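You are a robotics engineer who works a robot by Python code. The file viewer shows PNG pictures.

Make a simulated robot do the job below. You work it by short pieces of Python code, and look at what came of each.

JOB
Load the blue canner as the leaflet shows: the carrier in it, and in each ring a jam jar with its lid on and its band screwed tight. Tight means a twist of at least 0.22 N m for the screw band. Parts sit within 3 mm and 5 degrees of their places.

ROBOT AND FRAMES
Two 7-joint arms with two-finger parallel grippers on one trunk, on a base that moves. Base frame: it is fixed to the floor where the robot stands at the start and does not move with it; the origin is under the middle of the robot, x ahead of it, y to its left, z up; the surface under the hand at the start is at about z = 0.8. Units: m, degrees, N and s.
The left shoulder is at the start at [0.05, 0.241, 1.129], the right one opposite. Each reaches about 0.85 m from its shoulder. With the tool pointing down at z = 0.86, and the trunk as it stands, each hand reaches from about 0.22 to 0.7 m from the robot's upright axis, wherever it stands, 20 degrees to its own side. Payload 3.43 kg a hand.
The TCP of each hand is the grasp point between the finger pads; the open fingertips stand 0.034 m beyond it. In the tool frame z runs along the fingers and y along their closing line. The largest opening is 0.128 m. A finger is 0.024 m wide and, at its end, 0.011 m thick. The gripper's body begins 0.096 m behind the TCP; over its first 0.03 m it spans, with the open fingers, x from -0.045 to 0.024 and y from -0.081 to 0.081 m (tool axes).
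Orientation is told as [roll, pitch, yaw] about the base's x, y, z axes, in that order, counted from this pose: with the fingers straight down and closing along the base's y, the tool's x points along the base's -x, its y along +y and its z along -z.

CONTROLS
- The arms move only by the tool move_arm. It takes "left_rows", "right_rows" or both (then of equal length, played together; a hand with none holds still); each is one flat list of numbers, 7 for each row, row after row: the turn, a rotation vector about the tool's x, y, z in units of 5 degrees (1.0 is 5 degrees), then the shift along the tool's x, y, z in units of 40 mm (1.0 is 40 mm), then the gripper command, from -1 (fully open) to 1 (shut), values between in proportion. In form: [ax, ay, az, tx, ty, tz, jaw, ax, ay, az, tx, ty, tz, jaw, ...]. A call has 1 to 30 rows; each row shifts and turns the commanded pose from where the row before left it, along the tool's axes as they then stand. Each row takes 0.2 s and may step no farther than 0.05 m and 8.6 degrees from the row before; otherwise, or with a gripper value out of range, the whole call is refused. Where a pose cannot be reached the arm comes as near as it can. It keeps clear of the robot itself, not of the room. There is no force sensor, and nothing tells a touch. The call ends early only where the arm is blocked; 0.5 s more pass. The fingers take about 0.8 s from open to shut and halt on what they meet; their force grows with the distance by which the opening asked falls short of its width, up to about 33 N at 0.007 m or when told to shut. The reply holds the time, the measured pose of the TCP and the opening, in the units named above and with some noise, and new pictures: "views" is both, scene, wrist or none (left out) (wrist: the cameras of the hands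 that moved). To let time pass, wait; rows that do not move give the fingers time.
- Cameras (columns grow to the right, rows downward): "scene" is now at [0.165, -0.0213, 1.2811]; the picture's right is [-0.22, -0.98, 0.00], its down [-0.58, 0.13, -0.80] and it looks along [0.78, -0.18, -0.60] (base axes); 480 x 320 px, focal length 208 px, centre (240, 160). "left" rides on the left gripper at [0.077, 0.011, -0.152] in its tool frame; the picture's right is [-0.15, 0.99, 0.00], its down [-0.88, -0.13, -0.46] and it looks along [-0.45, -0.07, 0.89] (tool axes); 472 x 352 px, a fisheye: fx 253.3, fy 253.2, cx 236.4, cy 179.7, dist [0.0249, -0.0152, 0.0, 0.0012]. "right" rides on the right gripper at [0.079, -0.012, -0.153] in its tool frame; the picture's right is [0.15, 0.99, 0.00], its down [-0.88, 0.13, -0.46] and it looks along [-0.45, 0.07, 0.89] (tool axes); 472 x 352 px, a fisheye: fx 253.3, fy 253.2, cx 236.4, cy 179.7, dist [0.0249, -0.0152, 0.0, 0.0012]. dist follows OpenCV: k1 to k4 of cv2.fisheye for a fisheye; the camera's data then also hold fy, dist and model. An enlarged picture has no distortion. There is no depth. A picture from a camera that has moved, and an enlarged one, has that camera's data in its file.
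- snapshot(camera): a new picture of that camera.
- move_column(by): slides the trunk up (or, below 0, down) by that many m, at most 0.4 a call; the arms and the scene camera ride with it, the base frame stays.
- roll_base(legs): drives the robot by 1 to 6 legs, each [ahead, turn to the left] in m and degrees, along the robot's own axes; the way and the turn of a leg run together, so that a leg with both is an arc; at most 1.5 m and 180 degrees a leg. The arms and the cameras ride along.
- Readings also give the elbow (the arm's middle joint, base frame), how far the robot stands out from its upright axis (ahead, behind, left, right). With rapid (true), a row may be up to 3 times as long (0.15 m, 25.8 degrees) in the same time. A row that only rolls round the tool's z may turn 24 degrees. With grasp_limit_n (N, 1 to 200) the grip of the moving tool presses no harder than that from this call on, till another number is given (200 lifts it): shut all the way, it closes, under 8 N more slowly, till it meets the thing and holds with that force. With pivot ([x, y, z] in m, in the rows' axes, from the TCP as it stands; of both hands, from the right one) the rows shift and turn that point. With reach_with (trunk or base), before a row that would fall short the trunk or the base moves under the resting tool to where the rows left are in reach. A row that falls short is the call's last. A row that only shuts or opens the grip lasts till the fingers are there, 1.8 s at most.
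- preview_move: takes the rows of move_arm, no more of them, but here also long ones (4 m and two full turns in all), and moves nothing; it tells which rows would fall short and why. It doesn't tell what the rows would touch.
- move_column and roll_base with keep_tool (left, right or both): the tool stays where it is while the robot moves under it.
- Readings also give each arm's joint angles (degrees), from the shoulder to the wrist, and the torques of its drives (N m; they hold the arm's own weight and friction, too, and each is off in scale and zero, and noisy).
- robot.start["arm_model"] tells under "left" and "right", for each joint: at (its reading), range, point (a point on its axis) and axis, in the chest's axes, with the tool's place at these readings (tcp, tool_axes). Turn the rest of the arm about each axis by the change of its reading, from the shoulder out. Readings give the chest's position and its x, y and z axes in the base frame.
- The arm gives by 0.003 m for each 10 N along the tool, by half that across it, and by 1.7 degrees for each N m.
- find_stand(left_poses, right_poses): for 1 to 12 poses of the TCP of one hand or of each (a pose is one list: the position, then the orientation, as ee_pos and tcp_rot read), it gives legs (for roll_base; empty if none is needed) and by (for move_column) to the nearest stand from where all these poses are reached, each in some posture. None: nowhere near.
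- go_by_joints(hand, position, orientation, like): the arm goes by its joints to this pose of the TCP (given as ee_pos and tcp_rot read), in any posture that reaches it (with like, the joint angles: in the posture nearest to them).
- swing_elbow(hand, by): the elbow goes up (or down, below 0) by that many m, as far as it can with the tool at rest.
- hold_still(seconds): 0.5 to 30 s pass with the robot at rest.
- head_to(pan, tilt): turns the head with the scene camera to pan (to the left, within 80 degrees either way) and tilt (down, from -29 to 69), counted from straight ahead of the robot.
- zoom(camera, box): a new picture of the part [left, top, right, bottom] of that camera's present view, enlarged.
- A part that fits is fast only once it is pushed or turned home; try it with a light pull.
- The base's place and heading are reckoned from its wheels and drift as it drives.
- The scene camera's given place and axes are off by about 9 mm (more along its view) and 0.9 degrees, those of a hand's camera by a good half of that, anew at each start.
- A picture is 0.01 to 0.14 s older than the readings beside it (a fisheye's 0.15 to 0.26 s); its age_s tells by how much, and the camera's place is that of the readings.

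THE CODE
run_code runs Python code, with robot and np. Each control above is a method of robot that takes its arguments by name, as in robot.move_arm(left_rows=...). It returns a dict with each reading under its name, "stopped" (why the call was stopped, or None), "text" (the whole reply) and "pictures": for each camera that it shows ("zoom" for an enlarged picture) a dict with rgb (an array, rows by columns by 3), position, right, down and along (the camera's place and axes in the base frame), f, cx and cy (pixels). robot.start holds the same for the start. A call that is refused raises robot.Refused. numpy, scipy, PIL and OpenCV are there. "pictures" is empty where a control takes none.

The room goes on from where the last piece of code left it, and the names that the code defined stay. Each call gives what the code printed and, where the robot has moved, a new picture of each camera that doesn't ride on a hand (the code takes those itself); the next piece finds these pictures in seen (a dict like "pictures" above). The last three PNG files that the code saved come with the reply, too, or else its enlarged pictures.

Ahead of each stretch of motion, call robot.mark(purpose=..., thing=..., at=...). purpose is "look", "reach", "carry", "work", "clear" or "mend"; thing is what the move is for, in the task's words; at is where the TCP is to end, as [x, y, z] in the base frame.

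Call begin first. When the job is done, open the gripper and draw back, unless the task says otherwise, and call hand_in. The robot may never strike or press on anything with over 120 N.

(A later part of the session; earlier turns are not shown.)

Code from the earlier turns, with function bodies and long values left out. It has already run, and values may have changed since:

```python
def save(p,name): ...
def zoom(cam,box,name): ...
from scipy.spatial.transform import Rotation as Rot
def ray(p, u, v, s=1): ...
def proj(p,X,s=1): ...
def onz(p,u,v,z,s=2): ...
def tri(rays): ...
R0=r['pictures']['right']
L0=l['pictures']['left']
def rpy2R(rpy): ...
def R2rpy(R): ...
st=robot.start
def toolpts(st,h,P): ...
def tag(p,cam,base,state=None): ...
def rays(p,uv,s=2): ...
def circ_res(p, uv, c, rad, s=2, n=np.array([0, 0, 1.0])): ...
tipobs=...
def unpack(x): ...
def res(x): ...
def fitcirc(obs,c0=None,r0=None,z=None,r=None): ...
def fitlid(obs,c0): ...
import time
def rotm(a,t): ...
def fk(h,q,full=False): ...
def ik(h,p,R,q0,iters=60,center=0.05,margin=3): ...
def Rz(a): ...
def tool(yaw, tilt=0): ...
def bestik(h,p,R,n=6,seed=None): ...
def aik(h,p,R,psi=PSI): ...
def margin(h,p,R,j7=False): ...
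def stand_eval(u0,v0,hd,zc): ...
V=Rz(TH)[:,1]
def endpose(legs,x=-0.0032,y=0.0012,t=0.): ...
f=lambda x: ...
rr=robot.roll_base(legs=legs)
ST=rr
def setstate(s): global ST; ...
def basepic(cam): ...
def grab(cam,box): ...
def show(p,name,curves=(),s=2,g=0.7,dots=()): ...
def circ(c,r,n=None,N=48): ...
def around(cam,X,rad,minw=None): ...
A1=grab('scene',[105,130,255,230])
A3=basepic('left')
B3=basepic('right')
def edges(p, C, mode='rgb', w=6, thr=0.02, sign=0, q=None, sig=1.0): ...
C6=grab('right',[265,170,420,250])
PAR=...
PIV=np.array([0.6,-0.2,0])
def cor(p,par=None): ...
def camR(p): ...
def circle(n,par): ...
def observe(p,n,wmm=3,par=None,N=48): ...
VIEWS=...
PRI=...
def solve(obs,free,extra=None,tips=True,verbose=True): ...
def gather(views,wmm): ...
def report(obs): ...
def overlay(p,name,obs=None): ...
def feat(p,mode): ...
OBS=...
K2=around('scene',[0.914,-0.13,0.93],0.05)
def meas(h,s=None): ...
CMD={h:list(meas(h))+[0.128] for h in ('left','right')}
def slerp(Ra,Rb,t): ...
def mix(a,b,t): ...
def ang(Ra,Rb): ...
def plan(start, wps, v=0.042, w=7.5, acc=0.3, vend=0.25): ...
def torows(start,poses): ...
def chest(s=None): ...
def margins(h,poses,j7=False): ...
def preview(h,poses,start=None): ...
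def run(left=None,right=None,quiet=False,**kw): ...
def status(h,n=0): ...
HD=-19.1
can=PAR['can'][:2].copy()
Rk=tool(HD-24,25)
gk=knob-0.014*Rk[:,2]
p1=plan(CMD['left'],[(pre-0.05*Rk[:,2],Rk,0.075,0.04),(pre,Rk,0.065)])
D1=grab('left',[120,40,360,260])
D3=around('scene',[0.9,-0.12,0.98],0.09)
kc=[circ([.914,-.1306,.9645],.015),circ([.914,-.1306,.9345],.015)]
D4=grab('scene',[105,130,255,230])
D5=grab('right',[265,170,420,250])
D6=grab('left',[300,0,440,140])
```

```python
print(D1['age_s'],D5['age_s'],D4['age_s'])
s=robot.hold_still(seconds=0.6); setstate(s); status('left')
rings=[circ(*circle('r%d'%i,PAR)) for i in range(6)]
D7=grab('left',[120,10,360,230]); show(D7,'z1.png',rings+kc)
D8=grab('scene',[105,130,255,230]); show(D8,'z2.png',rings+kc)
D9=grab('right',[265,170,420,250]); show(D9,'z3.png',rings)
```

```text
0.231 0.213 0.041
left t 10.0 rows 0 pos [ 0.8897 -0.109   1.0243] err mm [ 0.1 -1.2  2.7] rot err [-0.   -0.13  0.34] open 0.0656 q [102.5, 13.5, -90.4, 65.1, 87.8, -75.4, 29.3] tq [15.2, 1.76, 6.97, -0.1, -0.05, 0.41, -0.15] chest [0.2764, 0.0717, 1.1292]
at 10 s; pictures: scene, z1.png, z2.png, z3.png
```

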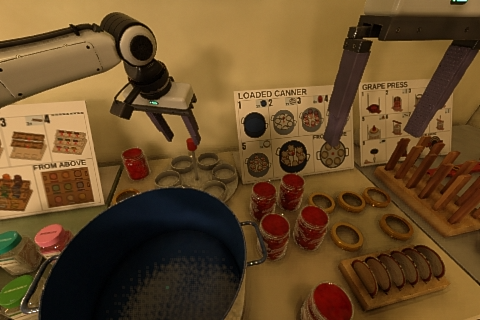

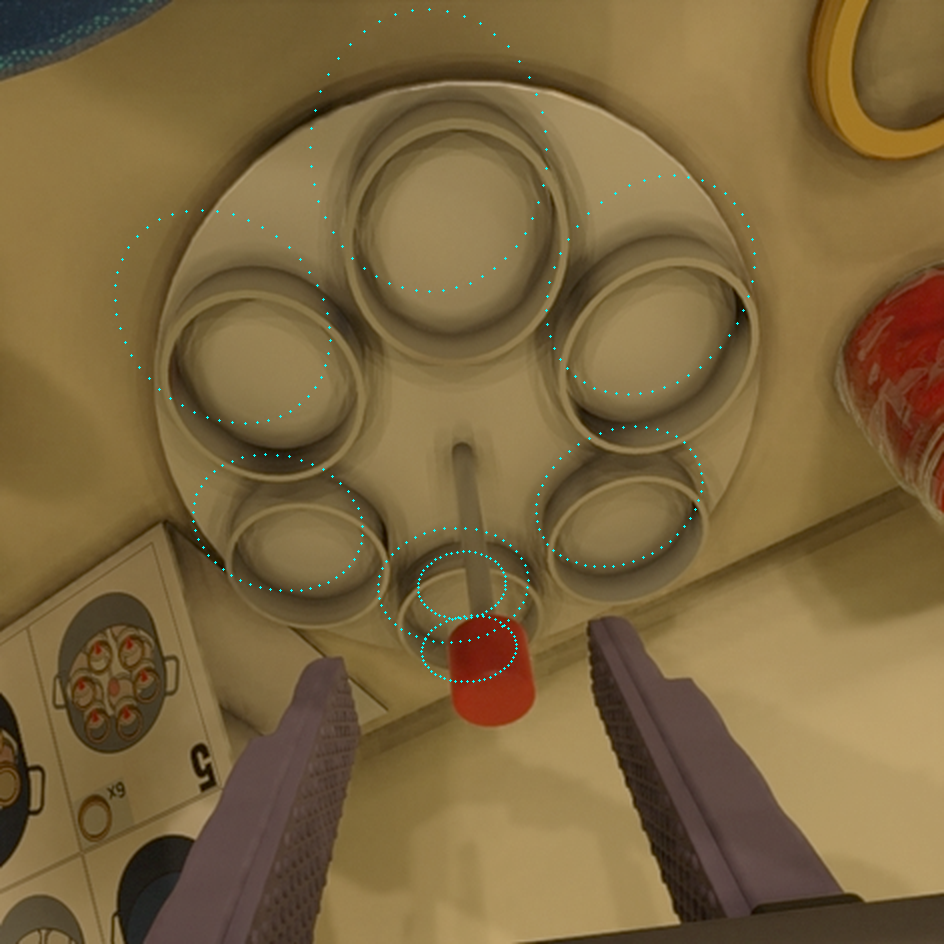

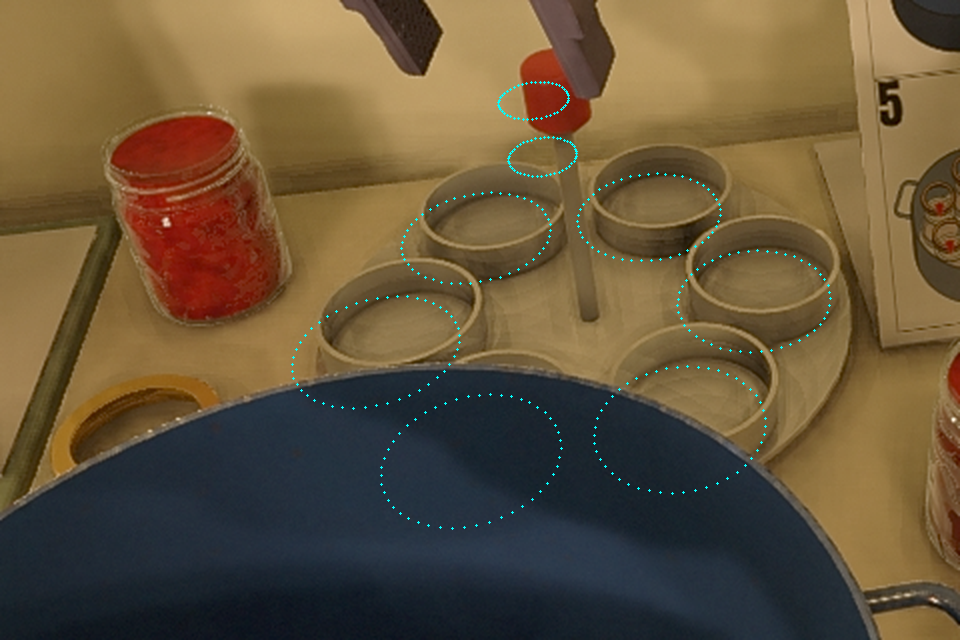

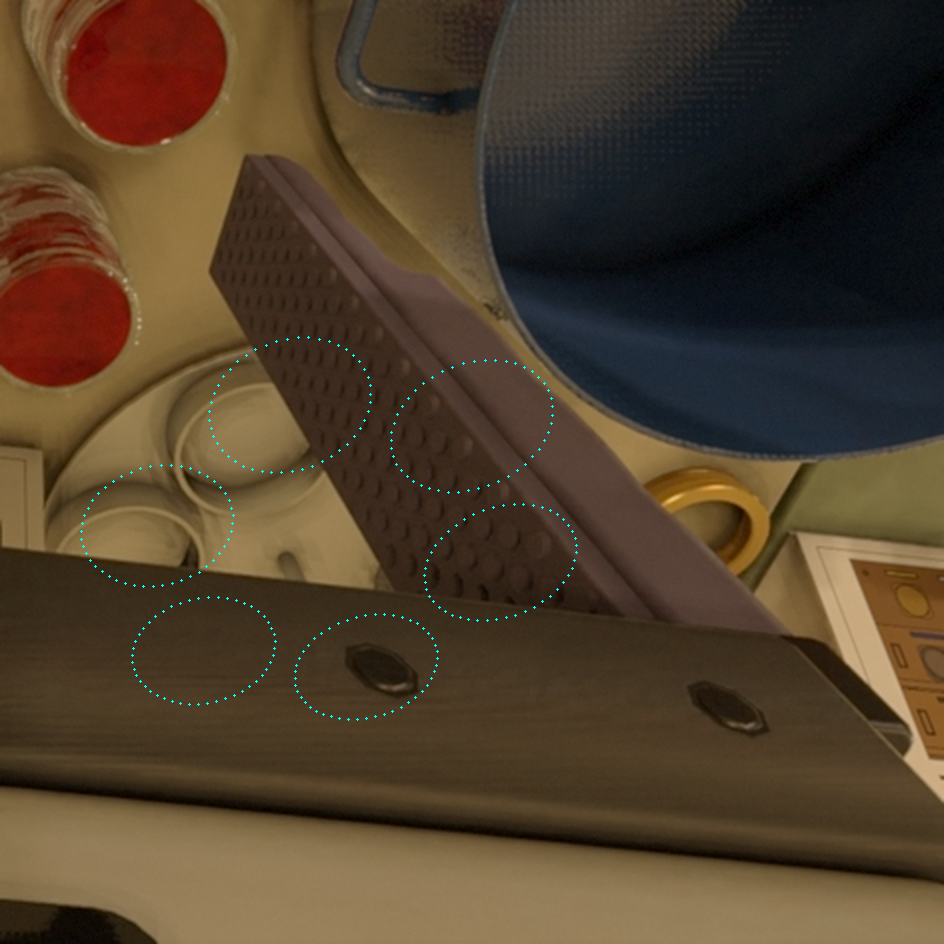

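```python
c1=tri([ray(cor(D7),462,452,2),ray(cor(D8),589,316,2),ray(cor(D9),287,560,2)]); print(c1)
s=robot.hold_still(seconds=0.5); setstate(s)
D7=grab('left',[120,10,360,230]); D8=grab('scene',[105,130,255,230]); D9=grab('right',[265,170,420,250]); D6=grab('left',[300,0,440,140]); D10=grab('left',[0,40,120,180])
OLDCAR=PAR['car'].copy(); PAR['car'][:2]=c1[0][:2]
for wmm in [4,2,1.2]:
    ob=gather([(D7,'r0 r1 r2 r3 r4 r5'),(D8,'r0 r1 r2 r5 r4'),(D9,'r4 r5')],wmm); solve(ob,['car'],tips=False)
print(PAR['car'],np.degrees(PAR['car'][2])+120); report(ob)
kc=[circ(np.r_[PAR['car'][:2],.9645],.015),circ(np.r_[PAR['car'][:2],.9345],.015)]; rings=[circ(*circle('r%d'%i,PAR)) for i in range(6)]
show(D7,'z1.png',rings+kc+[circ(np.r_[PAR['car'][:2],.806],.1386,N=100)]); show(D8,'z2.png',rings+kc)
knob=np.r_[PAR['car'][:2],0.95]
for yaw in [-15,-25]:
  for tilt in [25,30,34]:
    R=tool(HD+yaw,tilt); g=knob-0.016*R[:,2]; d=np.r_[can-knob[:2],0]; dn=d/np.linalg.norm(d)
    print(yaw,tilt,margins('left',[(g,R),(g+[0,0,.08],R),(g+[0,0,.178]+0.03*dn,R),(g+d+[0,0,.178],R),(g+d+[0,0,.003],R)],True))
```

```text
(array([ 0.9386, -0.1468,  0.8106]), array([0.0009, 0.0009, 0.0003]))
cost 527.2978387722685 median 1.4917785954687321 580
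cost 441.4253268374915 median 1.3413352081096908 544
cost 244.11848923851397 median 0.8867540513841573 447
[ 0.9379 -0.1457 -0.8483] 71.39539370509671
l2 r0 37 -0.00/0.33 | l2 r1 48 -0.12/0.30 | l2 r2 45 -0.40/0.42 | l2 r3 31 -0.01/0.23 | l2 r4 40 -0.08/0.34 | l2 r5 48 -0.16/0.37 | s2 r0 34 0.27/0.81 | s2 r1 36 0.54/0.82 | s2 r2 30 0.15/0.65 | s2 r5 31 -0.00/0.62 | s2 r4 23 0.31/0.77 | r2 r4 25 0.52/1.11 | r2 r5 16 0.23/0.80 | 
-15 25 [23, 20, 20, 24, 6]
-15 30 [28, 26, 26, 19, 2]
-15 34 [32, 30, 30, 16, 0]
-25 25 [25, 21, 21, 23, 5]
-25 30 [31, 28, 29, 18, 1]
-25 34 [34, 32, 33, 15, -1]
at 10 s; pictures: scene, z1.png, z2.png
```

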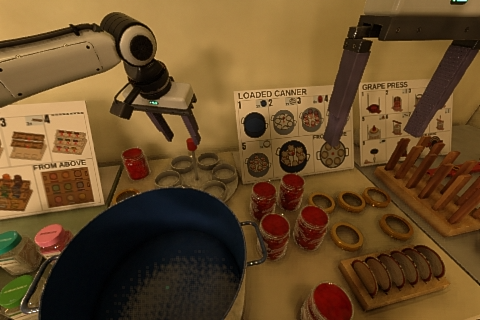

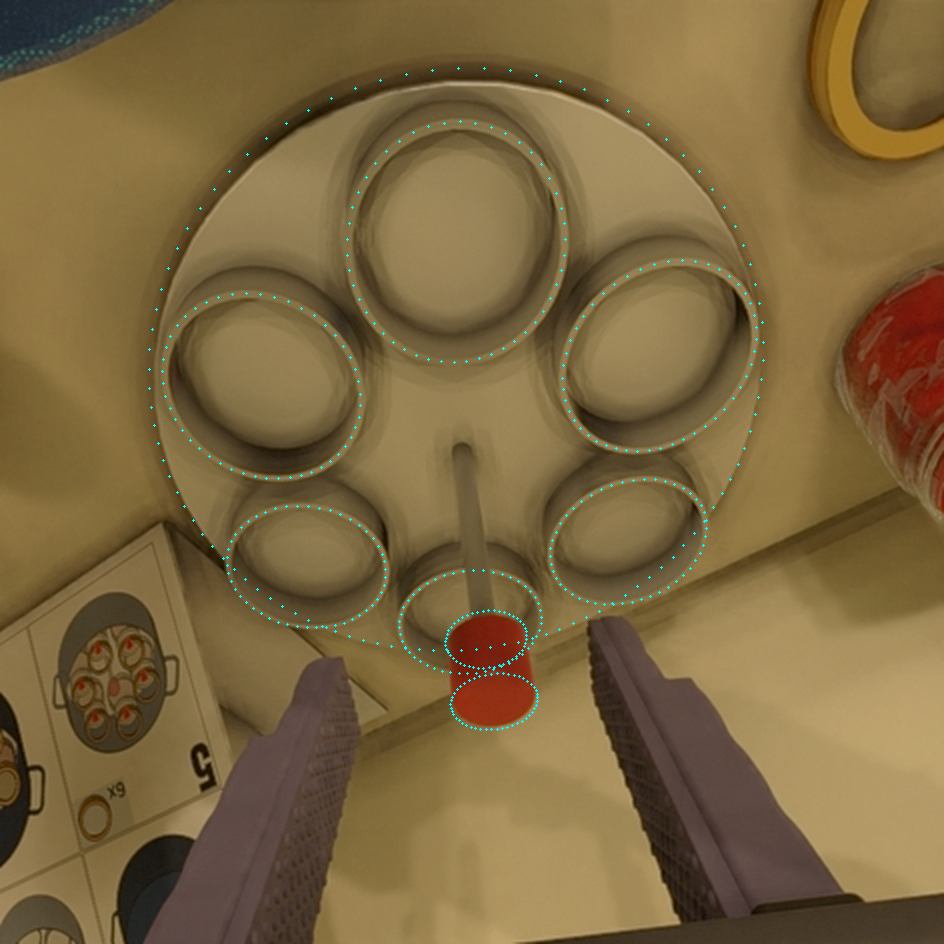

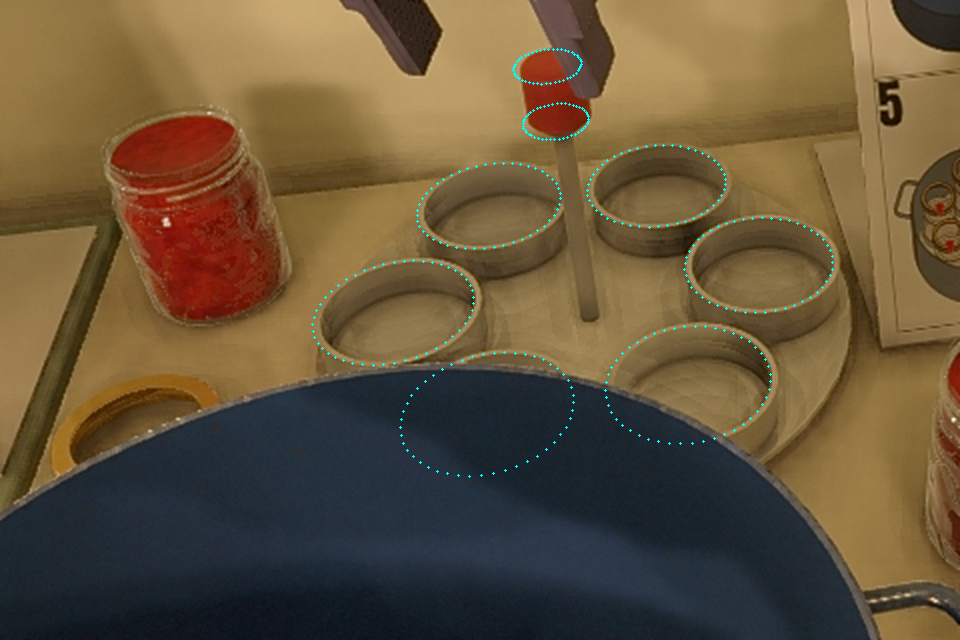

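```python
MS={'left':[],'right':[]}
def addmount(h,s,p):
    pos,R=meas(h,s); MS[h].append((R.T@(p['position']-pos),R.T@camR(p)))
addmount('left',st,L0); addmount('left',rr,A3); addmount('left',ST,basepic('left')); addmount('right',st,R0); addmount('right',rr,B3)
def mount(h):
    return np.mean([m[0] for m in MS[h]],0),Rot.from_matrix([m[1] for m in MS[h]]).mean().as_matrix()
def camtool(h,p=None):
    p=p or basepic(h); t,Rm=mount(h); R=p['Rc']@Rm.T; return p['position']-R@t,R
print([m[0] for m in MS['left']]); print(camtool('left')[0]-CMD['left'][0])
e=meas('left')[0]-CMD['left'][0]
gk=knob-0.016*Rk[:,2]-e
p1=plan(CMD['left'],[(gk-0.03*Rk[:,2],Rk,0.06,0.02),(gk,Rk,0.055,0,0.6)])
print(len(p1),preview('left',p1))
robot.mark(purpose='reach',thing='carrier',at=[float(x) for x in gk+e])
run(left=p1)
E1=grab('left',[150,80,330,260]); show(E1,'z1.png',rings+kc)
E2=around('scene',knob,0.07); show(E2,'z2.png',kc)
```

```text
[array([ 0.0775,  0.0104, -0.1508]), array([ 0.0755,  0.0104, -0.1514]), array([ 0.0775,  0.0115, -0.1502])]
[-0.0001 -0.0004  0.0017]
4 every row is in reach
left t 12.2 rows 4 pos [ 0.9342 -0.1401  0.9623] err mm [ 1.3 -0.1  0.6] rot err [-0.14 -0.15  0.3 ] open 0.0556 q [95.2, 3.0, -91.3, 44.0, 86.5, -69.0, 18.6] tq [16.84, 0.66, 6.22, -0.25, 0.15, 0.4, -0.25] chest [0.2766, 0.0716, 1.1308]
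at 12 s; pictures: scene, z1.png, z2.png
```

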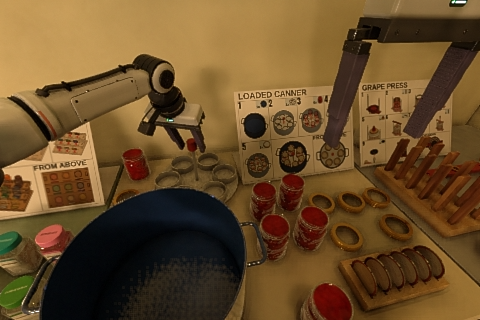

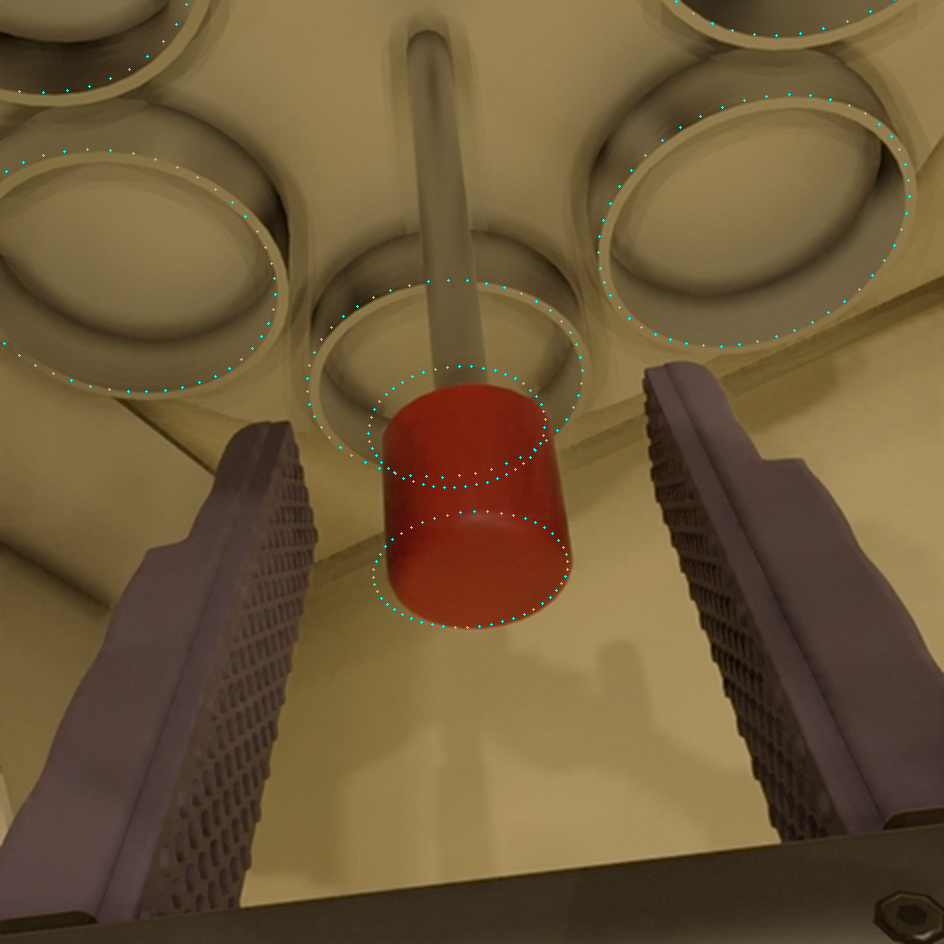

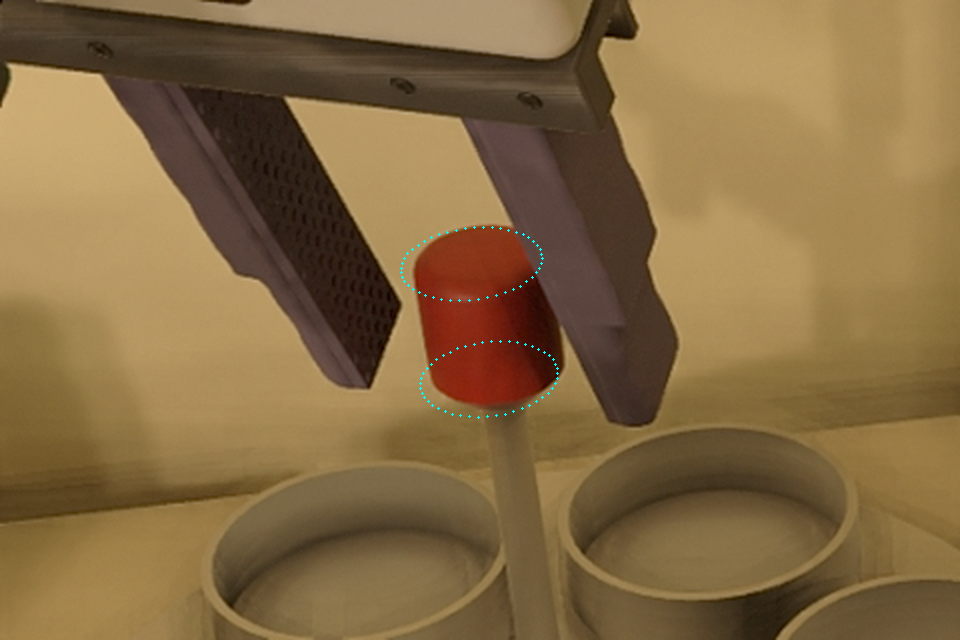

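```python
def grip(h,o,n=1,**kw):
    return run(**{h:[(CMD[h][0],CMD[h][1],o)]*n},**kw)
dk=np.r_[can-knob[:2],0]; dn=dk/np.linalg.norm(dk)
robot.mark(purpose='carry',thing='carrier',at=[float(x) for x in gk+dk+[0,0,0.003]])
grip('left',0)
assert 0.022<ST['left_opening']<0.034
g0=CMD['left'][0].copy()
p1=plan(CMD['left'],[(g0+[0,0,.05]+0.004*V+0.004*dn,Rk,0,0.02),(g0+[0,0,.187]+0.018*dn+0.005*V,Rk,0,0.02),(g0+dk+[0,0,.187],Rk,0)],v=0.035,acc=0.2,vend=0.15)
print(len(p1),preview('left',p1))
run(left=p1)
show(basepic('left'),'z1.png')
```

```text
left t 12.9 rows 1 pos [ 0.9339 -0.1405  0.9625] err mm [ 1.  -0.5  0.8] rot err [-0.14 -0.15  0.3 ] open 0.0291 q [95.2, 3.0, -91.3, 44.0, 86.6, -69.0, 18.6] tq [16.56, 1.55, 6.27, -0.4, -0.18, 0.41, -0.16] chest [0.2766, 0.0714, 1.1308]
18 every row is in reach
left t 17.0 rows 18 pos [0.6424 0.0295 1.1483] err mm [ 0.7  0.5 -0.4] rot err [-0.07 -0.07  0.3 ] open 0.0291 q [125.1, 36.8, -76.8, 119.9, 109.4, -92.7, 64.6] tq [9.93, 0.25, 7.65, -3.55, -0.86, 0.36, -0.17] chest [0.2771, 0.0702, 1.1286]
at 17 s; pictures: scene, z1.png
```

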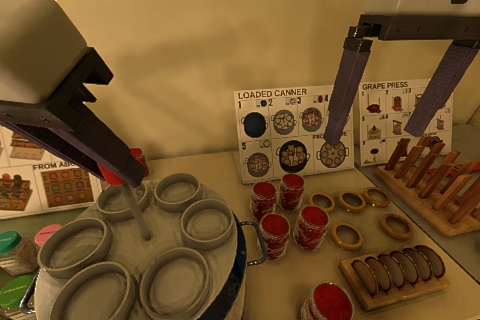

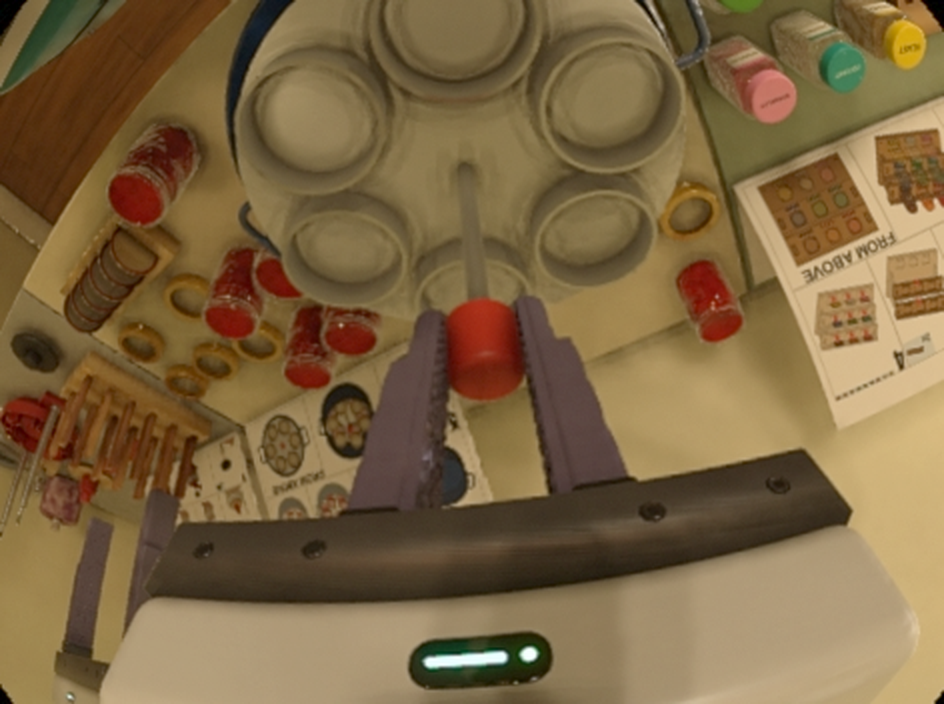

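```python
def circle(n,par):
    if n=='can': return par['can'][:3],par['can'][3]
    if n[0]=='j': return np.r_[par[n][:2],par['jam'][0]+(par[n][2] if len(par[n])>2 else 0)],par['jam'][1]
    if n[0]=='b': return np.r_[par[n][:2],par['bnd'][0]+(par[n][2] if len(par[n])>2 else 0)],par['bnd'][1]
    if n[0]=='r':
        c=par['car'+n[2:]]; a=c[2]+np.radians(60*int(n[1])); g=par['ring']
        return np.array([c[0]+g[0]*np.cos(a),c[1]+g[0]*np.sin(a),g[1]+(c[3] if len(c)>3 else 0)]),g[2]
PAR['carB']=PAR['car'].copy(); PAR['car']=OLDCAR.copy()
PAR['carC']=np.r_[can,PAR['carB'][2],0.187]
addmount('left',ST,basepic('left'))
F1=grab('scene',[20,160,260,320]); F2=grab('left',[105,0,355,200]); F3=grab('right',[315,45,472,215])
allr=lambda k,ii=range(6):' '.join('r%d%s'%(i,k) for i in ii)
vw=[(F1,allr('C')),(F2,allr('C')),(F3,allr('C'))]
for wmm in [4,2,1.2]:
    ob=gather(vw,wmm); solve(ob,['carC'],tips=False)
print(PAR['carC'],np.degrees(PAR['carC'][2])+120,PAR['can']); report(ob)
cv=[circ(*circle('r%dC'%i,PAR)) for i in range(6)]+[circ(*circle('can',PAR),N=200)]
show(F1,'z1.png',cv);show(F2,'z2.png',cv);show(F3,'z3.png',cv)
```

```text
cost 822.2226710960937 median 1.410323176275468 642
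cost 526.5963198098586 median 1.2414293903283782 622
cost 431.5620651825772 median 1.290169889183694 590
[ 0.6506  0.0244 -0.8456  0.1839] 71.55244575170187 [0.6467 0.0233 0.9618 0.1457]
s2 r0C 45 -0.23/0.51 | s2 r1C 28 -0.02/0.40 | s2 r2C 40 0.23/0.24 | s2 r3C 26 -0.50/0.58 | s2 r4C 36 0.26/0.69 | s2 r5C 47 -0.14/0.42 | l2 r0C 27 0.19/0.25 | l2 r1C 48 0.23/0.24 | l2 r2C 44 -0.21/0.22 | l2 r3C 41 0.00/0.42 | l2 r4C 30 -0.26/0.51 | l2 r5C 43 -0.07/0.45 | r2 r0C 22 -0.14/0.64 | r2 r1C 30 0.34/0.93 | r2 r2C 25 0.32/1.00 | r2 r3C 17 0.31/0.67 | r2 r4C 18 0.14/0.84 | r2 r5C 19 0.30/0.83 |
at 17 s; pictures: z1.png, z2.png, z3.png
```

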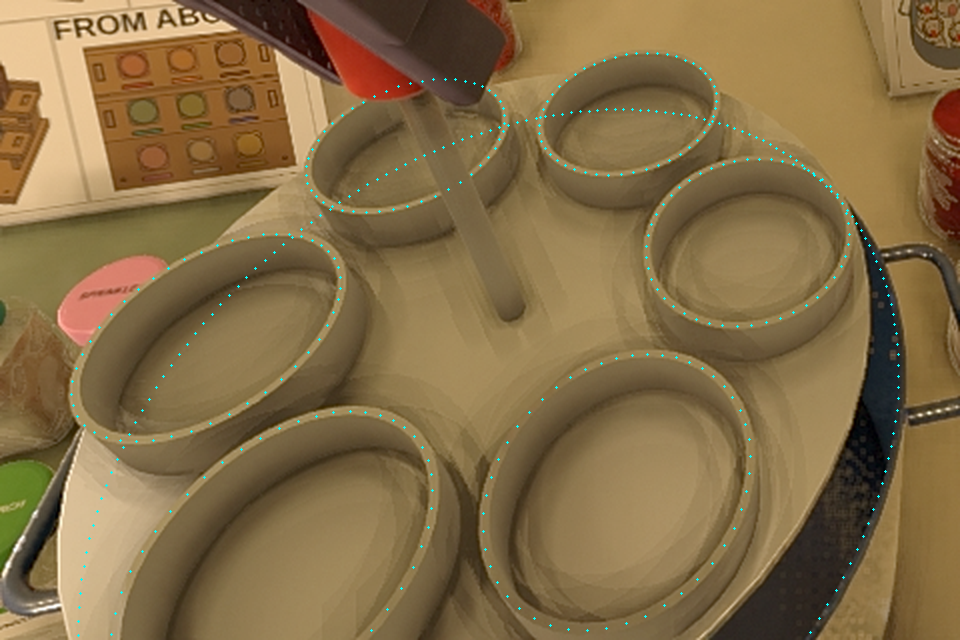

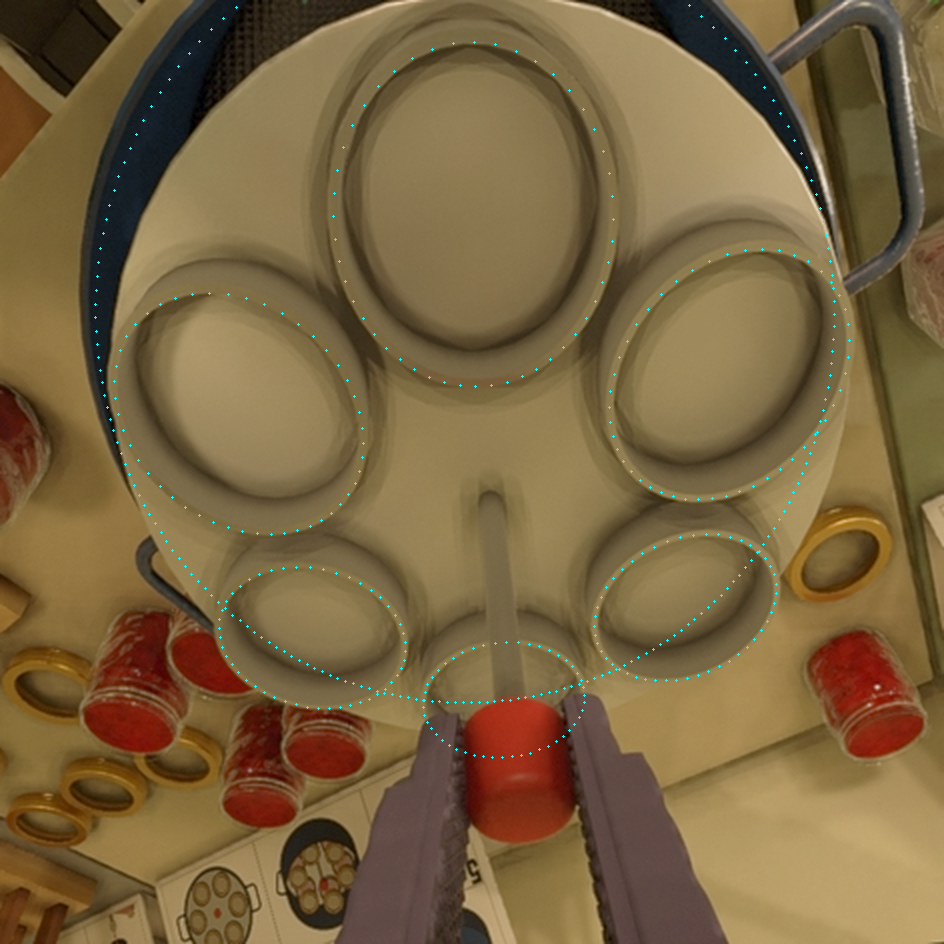

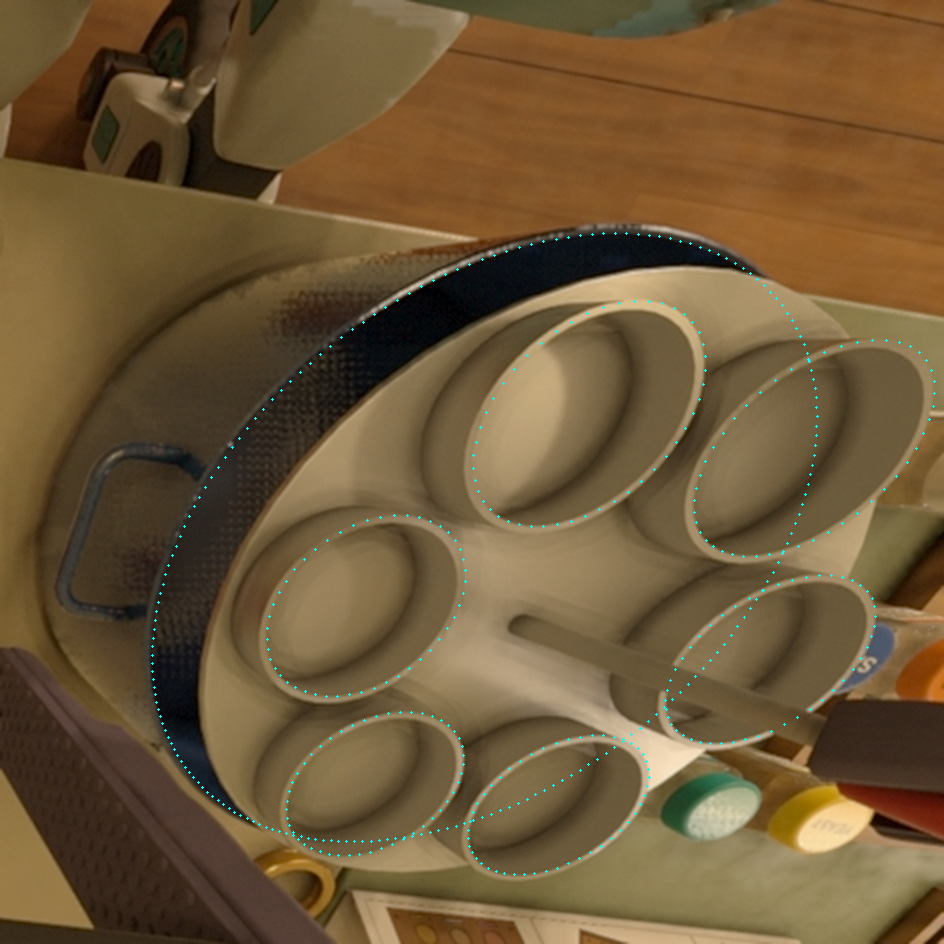

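```python
def shotkey(p): return 'sh_%s_%.1f'%(p['cam'],SHT.get(id(p['st']),p['st']['time_s']))
SHT={}
def cor(p,par=None):
    par=par or PAR
    c=par[p['cam']]; Rc_=p['Rc']; k=shotkey(p)
    if k in par: c=c+par[k]
    dR=Rc_@Rot.from_rotvec(c[3:]).as_matrix()@Rc_.T
    q=dict(p)
    if '_R' not in p: p['_R']=camR(p)
    M=dR@p['_R']; pos=np.array(p['position'])+Rc_@c[:3]
    if p.get('stand')==1 and not p.get('raw'):
        o=par['odo']; Ro=Rz(np.degrees(o[2])); M=Ro@M; pos=Ro@(pos-PIV)+PIV+[o[0],o[1],0]
    q['right'],q['down'],q['along']=M[:,0],M[:,1],M[:,2]; q['position']=pos; q['_R']=M
    return q
def ckeys(n):
    if n=='can': return ['can']
    if n[0]=='j': return [n,'jam']
    if n[0]=='b': return [n,'bnd']
    if n[0]=='r': return ['car'+n[2:],'ring']
SHSIG=np.array([.0005]*3+[.0012]*3)
def blocks_for(obs,tips=True):
    B=[]
    for p,n,uv in obs:
        def f(par,p=p,n=n,uv=uv):
            c=circle(n,par); return circ_res(cor(p,par),uv,*c[:2],**({'n':c[2]} if len(c)>2 else {}))/0.001
        B.append((f,[p['cam'],shotkey(p)]+(['odo'] if p.get('stand')==1 else [])+ckeys(n),min(1,12/len(uv))))
    if tips:
        for p,h,sx,sy,u,v,*op in tipobs:
            def f(par,p=p,h=h,sx=sx,sy=sy,u=u,v=v,op=op):
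                p['raw']=True; pp=par
                if p['cam']==h:
                    pp={k:x for k,x in par.items() if k in(h,'tip')}; t,Rm=mount(h); R=p['Rc']@Rm.T; o=p['position']-R@t
                else: o,R=meas(h,p['st'])
                q=cor(p,pp); p['raw']=False
                X=o+R@np.array([sx*par['tip'][0],sy*((op[0] if op else 0.128)/2+par['tip'][2]),par['tip'][1]])
                return (proj(q,X,2)[0]-[u,v])/(2*p['f'])/(0.002 if p['cam']==h else 0.003)
            B.append((f,[p['cam'],'tip']+([shotkey(p)] if p['cam']!=h else []),1))
    return B
def lm(B,free,iters=6,verbose=True):
    free=[k for k in free if k in PAR]; idx={}; i=0
    for k in free: idx[k]=slice(i,i+len(PAR[k])); i+=len(PAR[k])
    N=i
    for it in range(iters):
        H=np.eye(N)/0.3**2; g=np.zeros(N); cost=0
        for k in free:
            pr=(np.zeros(6),SHSIG) if k.startswith('sh_') else PRI.get(k)
            if pr is not None:
                w=1/pr[1]**2; H[idx[k],idx[k]]+=np.diag(w); g[idx[k]]+=w*(PAR[k]-pr[0]); cost+=(w*(PAR[k]-pr[0])**2).sum()
        for f,keys,wt in B:
            keys=[k for k in dict.fromkeys(keys) if k in idx]
            if not keys: continue
            r0=f(PAR); J=[]; cols=[]
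            for k in keys:
                for j in range(len(PAR[k])):
                    par=dict(PAR); x=PAR[k].copy(); x[j]+=1e-5; par[k]=x; J.append((f(par)-r0)/1e-5); cols.append(idx[k].start+j)
            J=np.array(J).T; w=wt/(1+(r0/1.5)**2); cols=np.array(cols)
            H[np.ix_(cols,cols)]+=J.T@(J*w[:,None]); g[cols]+=J.T@(w*r0); cost+=(wt*2.25*np.log1p((r0/1.5)**2)).sum()
        dx=-np.linalg.solve(H,g)
        for k in free: PAR[k]=PAR[k]+dx[idx[k]]*(1.3 if it<iters-1 else 1)
    sd=np.sqrt(np.diag(np.linalg.inv(H)))
    if verbose: print('cost %.1f step %.5f'%(cost,np.abs(dx).max()))
    return {k:sd[idx[k]] for k in free}
PAR['tip']=np.r_[PAR['tip'][:2],0.0]; PRI['tip']=(np.array([0.0113,0.034,0]),np.array([0.0005,0.0005,0.0005]))
SHT[id(rr)]=5.3
F4=grab('scene',[225,165,420,255]); F5=grab('left',[40,50,200,210]); F6=grab('left',[320,80,390,180]); F7=grab('right',[205,90,325,210]); F8=grab('right',[90,60,230,190])
VIEWS+=[(D7,allr('B')),(D8,allr('B',[0,1,2,4,5])+' jF can'),(D9,allr('B',[4,5])+' jE jC can'),(D6,'jF b6'),(D10,'jE jD'),(E1,allr('B',[0,1,5,2,4])),(E2,allr('B',[0,1])),
 (F1,allr('C')),(F2,allr('C')),(F3,allr('C')),(F4,'jB jC jD jE b1 b2 b3 b4 b5'),(F5,'jA jB jD b1 b4'),(F6,'jF b6'),(F7,'jB jC jD jE'),(F8,'b1 b2 b3')]
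def fullba(wl=(2.5,1.5,1.0),views=None):
    global OBS,SD
    for p,n in (views or VIEWS):
        PAR.setdefault(shotkey(p),np.zeros(6))
    for wmm in wl:
        OBS=gather(views or VIEWS,wmm); SD=lm(blocks_for(OBS)+MAN,list(PAR),iters=5)
MAN=[]
def manual(p,n,uv): MAN.extend(blocks_for([(p,n,np.array(uv,float))],tips=False))
manual(F2,'can',[(190,20),(135,92),(100,180),(91,280),(97,370),(770,75),(735,22),(800,140)])
t0=time.time(); fullba(); print(time.time()-t0)
for k,v in PAR.items(): print(k,v*1000,np.round(SD[k]*1000,1) if not k.startswith('sh') else '')
report(OBS)
```

```text
cost 1452.1 step 0.00024
cost 1042.8 step 0.00003
cost 937.8 step 0.00000
23.911729097366333
scene [ -0.054    0.8716  -5.4482  -6.7352  -6.4066 -20.2396] [0.5 0.5 0.7 0.7 1.1 0.9]
left [ -3.4812  -1.5858 -14.0468   6.1767  -2.8017   5.7026] [0.3 0.3 0.7 0.8 1.  0.9]
right [-1.0869  8.6893 -5.582  -0.3631  3.4186  2.599 ] [0.3 0.4 0.7 0.9 0.9 1.1]
odo [ 4.8595 -0.1132  5.2266] [0.5 0.4 0.8]
tip [11.4787 33.9603  0.5026] [0.2 0.5 0.2]
can [644.8124  23.6423 960.1786 146.4043] [0.4 0.4 0.6 0.2]
car [ 914.1443 -129.7043 -845.4649] [0.5 0.5 1.5]
ring [ 92.5149 830.0244  38.7945] [0.1 0.7 0. ]
jam [891.8757  30.0307] [0.7 0. ]
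bnd [816.914   27.8155] [0.7 0. ]
jA [ 454.389  -203.0295] [0.4 0.4]
jB [ 593.4362 -309.6346] [0.4 0.4]
jC [ 620.3666 -215.423 ] [0.4 0.3]
jD [ 709.7504 -349.5002] [0.4 0.4]
jE [ 721.4198 -259.3549] [0.4 0.4]
b1 [ 495.0851 -539.5441] [0.5 0.6]
b2 [ 543.692  -397.8294] [0.4 0.4]
b3 [ 654.1039 -428.4828] [0.4 0.5]
b4 [ 613.1474 -513.0493] [0.5 0.6]
b5 [ 585.2812 -595.8473] [0.5 0.7]
jF [1067.1343   14.0095] [0.7 0.6]
b6 [960.6025  67.6503] [0.6 0.5]
carB [ 938.6294 -146.8032 -841.8751] [0.5 0.5 1.3]
carC [ 650.8231   23.5699 -839.9411  185.2626] [0.4 0.4 1.1 0.3]
sh_right_5.3 [-0.5318 -0.4421  0.1894 -0.1754 -0.6719 -0.0609] 
sh_left_5.3 [ 0.5507 -0.365  -0.4866  2.0109 -0.9204  2.0011] 
sh_scene_5.3 [-0.0443  0.4724 -0.3378  0.4923 -0.0136 -0.3731] 
sh_scene_0.0 [ 0.322   0.0777 -0.1513  0.806  -0.3691 -0.3296] 
sh_left_0.0 [-0.1968  0.3962  0.0978 -0.1349  0.4669 -0.0513] 
sh_right_0.0 [ 0.621   0.0854 -0.5861 -0.4163  1.6387  1.2465] 
sh_left_10.5 [-0.1159  0.3748 -0.5143  0.3201  1.014  -0.5355] 
sh_scene_10.5 [-0.2214  0.2119  0.0178 -0.0362  0.0689 -0.1172] 
sh_right_10.5 [-0.4952 -0.0935  0.0042 -0.672  -0.6531 -0.8002] 
sh_left_12.2 [-0.5605 -0.8121  0.0099  1.6534 -0.7212  0.1305] 
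sh_scene_12.2 [-0.0777  0.037  -0.0579 -0.1473 -0.3838 -0.1601] 
sh_scene_17.0 [ 0.0208 -0.7902  0.5079 -1.2118  0.6053  0.6885] 
sh_left_17.0 [ 0.6291 -0.2497  0.5736 -2.8246  0.54   -1.5152] 
sh_right_17.0 [-0.1347  0.6997  0.387   1.1364 -0.8576 -0.505 ] 
r2 b1 48 0.21/0.21 | r2 b2 48 0.35/0.35 | r2 b3 48 0.18/0.18 | r2 b5 37 -0.21/0.21 | r2 jB 45 0.00/0.11 | r2 jC 44 0.05/0.12 | r2 jD 46 0.07/0.12 | r2 jE 44 0.07/0.10 | r2 can 81 -0.03/0.33 | r2 jA 47 0.11/0.14 | r2 jE 26 -0.00/0.20 | r2 r5 35 0.09/0.26 | l2 r0 35 0.17/0.18 | l2 r1 45 -0.01/0.11 | l2 r2 48 0.13/0.22 | l2 r3 36 -0.07/0.24 | l2 r4 48 0.13/0.21 | l2 r5 48 0.17/0.19 | l2 can 21 -0.11/0.19 | l2 can 70 0.03/0.24 | l2 jC 45 -0.31/0.36 | l2 b1 48 -0.31/0.35 | l2 b3 48 -0.03/0.28 | l2 b4 48 -0.25/0.29 | l2 b5 39 -0.36/0.37 | l2 jB 45 0.29/0.36 | l2 jC 44 0.08/0.18 | l2 jD 47 0.04/0.16 | l2 jA 48 0.67/0.67 | l2 b6 25 0.42/0.42 | s2 r0 48 0.14/0.27 | s2 r1 43 0.25/0.29 | s2 r2 32 -0.03/0.07 | s2 r5 48 0.03/0.04 | s2 jF 46 0.67/0.67 | s2 b6 28 -0.29/0.42 | s2 can 28 0.03/0.14 | s2 can 61 -0.00/0.27 | s2 b1 48 -0.43/0.44 | s2 b2 48 -0.10/0.20 | s2 b3 47 0.00/0.22 | s2 b4 48 -0.19/0.32 | s2 b5 36 -0.24/0.36 | s2 jB 45 -0.02/0.14 | s2 jC 41 0.01/0.16 | s2 jD 43 -0.18/0.20 | s2 jE 42 -0.08/0.19 | s2 jA 33 0.23/0.23 | s1 r0 48 0.05/0.28 | s1 r5 48 0.03/0.07 | s1 jF 47 0.70/0.70 | s1 can 40 -0.00/0.18 | s1 jA 39 0.04/0.20 | s1 jB 39 -0.32/0.32 | s1 jC 39 -0.30/0.51 | s1 jD 37 -0.63/0.65 | s1 jE 36 -0.36/0.36 | s1 b1 46 -0.40/0.40 | s1 b2 48 -0.00/0.30 | s1 b3 48 -0.02/0.18 | s1 b4 44 -0.37/0.37 | s1 b5 37 -0.03/0.37 | s1 can 93 0.00/0.31 | l1 jA 47 -0.25/0.27 | l1 jB 44 -0.32/0.35 | l1 b1 48 -0.46/0.47 | l1 b2 48 -0.01/0.03 | l1 b4 42 -0.04/0.07 | l1 b5 35 -0.04/0.48 | l1 can 55 0.11/0.27 | r1 jA 48 -0.02/0.27 | r1 jB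 39 -0.25/0.28 | r1 jC 39 -0.28/0.37 | r1 b1 48 0.04/0.05 | r1 b2 42 0.00/0.02 | r1 b3 48 0.00/0.03 | r1 b2 42 0.08/0.14 | s1 jA 38 0.18/0.18 | l2 r0B 36 0.02/0.25 | l2 r1B 48 0.13/0.25 | l2 r2B 48 -0.00/0.22 | l2 r3B 47 -0.23/0.41 | l2 r4B 48 -0.01/0.19 | l2 r5B 48 0.03/0.03 | s2 r0B 48 -0.00/0.27 | s2 r1B 46 0.01/0.27 | s2 r2B 47 -0.03/0.06 | s2 r4B 36 -0.02/0.02 | s2 r5B 48 0.01/0.01 | s2 jF 46 0.69/0.69 | s2 can 32 0.05/0.09 | r2 r4B 36 -0.02/0.05 | r2 r5B 28 -0.05/0.05 | r2 jE 26 0.05/0.14 | r2 jC 33 -0.00/0.13 | r2 can 27 0.02/0.03 | l2 jF 25 0.11/0.25 | l2 b6 48 0.21/0.24 | l2 jE 45 0.02/0.24 | l2 jD 46 0.01/0.25 | l2 r0B 35 -0.05/0.18 | l2 r1B 43 0.06/0.19 | l2 r5B 34 0.22/0.23 | l2 r2B 7 0.18/0.26 | l2 r4B 9 -0.07/0.08 | s2 r0B 48 -0.03/0.10 | s2 r1B 36 -0.07/0.12 | s2 r0C 48 0.24/0.25 | s2 r1C 34 -0.02/0.24 | s2 r2C 44 -0.00/0.35 | s2 r3C 27 0.10/0.23 | s2 r4C 39 -0.09/0.27 | s2 r5C 46 0.02/0.23 | l2 r0C 26 -0.10/0.11 | l2 r1C 48 0.25/0.27 | l2 r2C 44 -0.06/0.16 | l2 r3C 37 -0.13/0.38 | l2 r4C 31 0.03/0.12 | l2 r5C 47 0.15/0.28 | r2 r0C 47 0.13/0.37 | r2 r1C 48 -0.14/0.35 | r2 r2C 45 0.03/0.34 | r2 r3C 45 -0.16/0.38 | r2 r4C 48 0.20/0.42 | r2 r5C 48 0.13/0.22 | s2 jB 43 -0.04/0.21 | s2 jC 43 0.07/0.27 | s2 jD 42 -0.31/0.31 | s2 jE 42 -0.19/0.26 | s2 b1 48 -0.41/0.41 | s2 b2 48 -0.29/0.32 | s2 b3 48 -0.02/0.02 | s2 b4 48 -0.33/0.33 | s2 b5 36 -0.40/0.40 | l2 jA 33 0.05/0.25 | l2 jB 46 -0.33/0.42 | l2 jD 43 -0.28/0.31 | l2 b1 39 -0.42/0.42 | l2 b4 48 -0.40/0.40 | l2 jF 18 0.29/0.37 | l2 b6 37 0.03/0.52 | r2 jB 42 -0.02/0.10 | r2 jC 44 -0.03/0.12 | r2 jD 44 -0.04/0.16 | r2 jE 45 -0.05/0.16 | r2 b1 48 0.20/0.20 | r2 b2 48 0.37/0.37 | r2 b3 48 0.20/0.22 |
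at 17 s; pictures: 128_zoom.png, 129_zoom.png, 130_zoom.png
```

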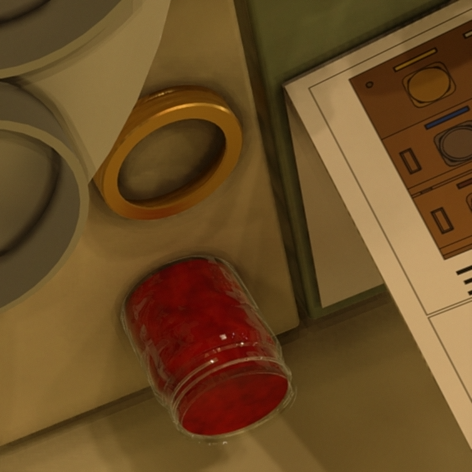

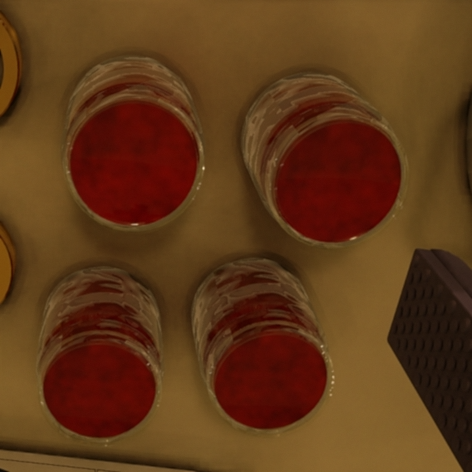

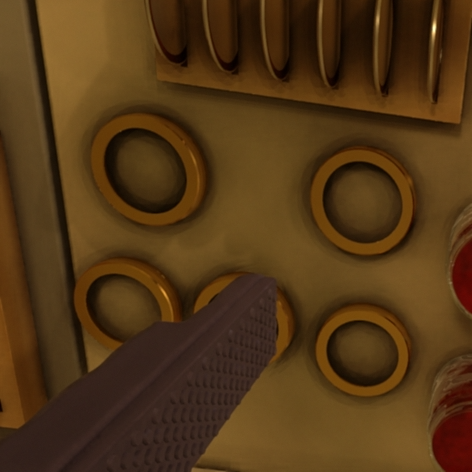

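```python
ns=[]
for p,a,b in [(F1,(511,310),(421,105)),(F2,(491,500),(508,690)),(F3,(520,626),(815,727))]:
    n=np.cross(ray(cor(p),*a,2)[1],ray(cor(p),*b,2)[1]); ns.append(n/np.linalg.norm(n))
d=np.linalg.svd(np.array(ns))[2][-1]; d*=np.sign(d[2]); print('stem axis',d,np.array(ns)@d)
print(tri([ray(cor(F1),511,310,2),ray(cor(F2),491,500,2),ray(cor(F3),520,626,2)]))
sh=np.r_[PAR['can'][:2]-PAR['carC'][:2],0]; c0=CMD['left'][0].copy()
p1=plan(CMD['left'],[(c0+sh+[0,0,-0.015],Rk,0,0.01),(c0+sh+[0,0,-0.170],Rk,0)],v=0.03,acc=0.2,vend=0.15)
print(len(p1),preview('left',p1),preview('left',p1+[(c0+sh+[0,0,-0.185],Rk,0)]))
```

```text
stem axis [-0.0163 -0.0003  0.9999] [-0.0054  0.0047  0.0045]
(array([0.6511, 0.0243, 0.9932]), array([0.0001, 0.0006, 0.0005]))
9 every row is in reach every row is in reach
at 17 s; pictures: scene
```

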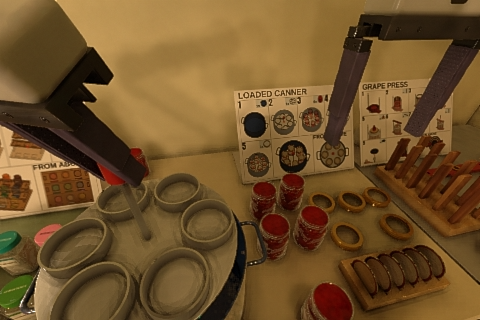

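```python
p1=plan(CMD['left'],[(c0+sh+[0,0,-0.015],Rk,0,0.01),(c0+sh+[0,0,-0.172],Rk,0)],v=0.03,acc=0.2,vend=0.12)
run(left=p1); addmount('left',ST,basepic('left'))
PAR['carD']=np.r_[PAR['can'][:2],PAR['carC'][2],0.0133]
G1=grab('scene',[20,170,260,320]); G2=grab('left',[60,0,400,240]); G3=grab('right',[315,45,472,215]); G4=grab('left',[130,0,330,170])
def local(vw,free,wl=(4,2,1.2),shots=True,rep=True):
    ks=list({shotkey(p) for p,n in vw})
    for k in ks: PAR.setdefault(k,np.zeros(6))
    for wmm in wl:
        ob=gather(vw,wmm); sd=lm(blocks_for(ob,tips=False),list(free)+(ks if shots and wmm<3 else []),iters=4,verbose=False)
    if rep: report(ob)
    for k in free: print(k,PAR[k]*1000,np.round(sd[k]*1000,1))
    return ob
vw=[(G1,allr('D',[0,1,2,5])+' can'),(G2,allr('D')+' can'),(G3,'can r2D r3D')]
ob=local(vw,['carD']); print(PAR['can'])
cv=[circ(*circle('r%dD'%i,PAR)) for i in range(6)]+[circ(*circle('can',PAR),N=200)]
show(G1,'z1.png',cv);show(G2,'z2.png',cv);show(G3,'z3.png',cv)
```

```text
left t 19.1 rows 9 pos [0.6352 0.0303 0.9784] err mm [-0.5  1.2  1.7] rot err [-0.14 -0.15  0.4 ] open 0.0291 q [108.3, 38.3, -91.7, 138.9, 82.0, -80.1, 79.1] tq [10.14, 0.36, 7.56, -1.77, -0.83, 0.16, -0.18] chest [0.2771, 0.0702, 1.1288]
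s2 r0D 36 -0.40/0.47 | s2 r1D 7 0.29/0.59 | s2 r2D 28 -0.90/0.90 | s2 r5D 40 0.39/0.39 | s2 can 40 0.06/0.31 | l2 r0D 17 -0.13/1.00 | l2 r1D 40 -0.69/0.69 | l2 r2D 43 -0.07/0.34 | l2 r3D 44 0.53/0.53 | l2 r4D 45 -0.20/0.72 | l2 r5D 39 -0.57/0.57 | l2 can 21 -0.15/0.46 | r2 can 52 -0.07/0.59 | r2 r2D 26 0.87/1.14 | r2 r3D 13 0.32/0.95 | 
carD [ 642.9427   24.162  -837.6596   11.4369] [0.1 0.1 1.1 0.2]
[0.6448 0.0236 0.9602 0.1464]
at 19 s; pictures: scene, z1.png, z2.png, z3.png
```

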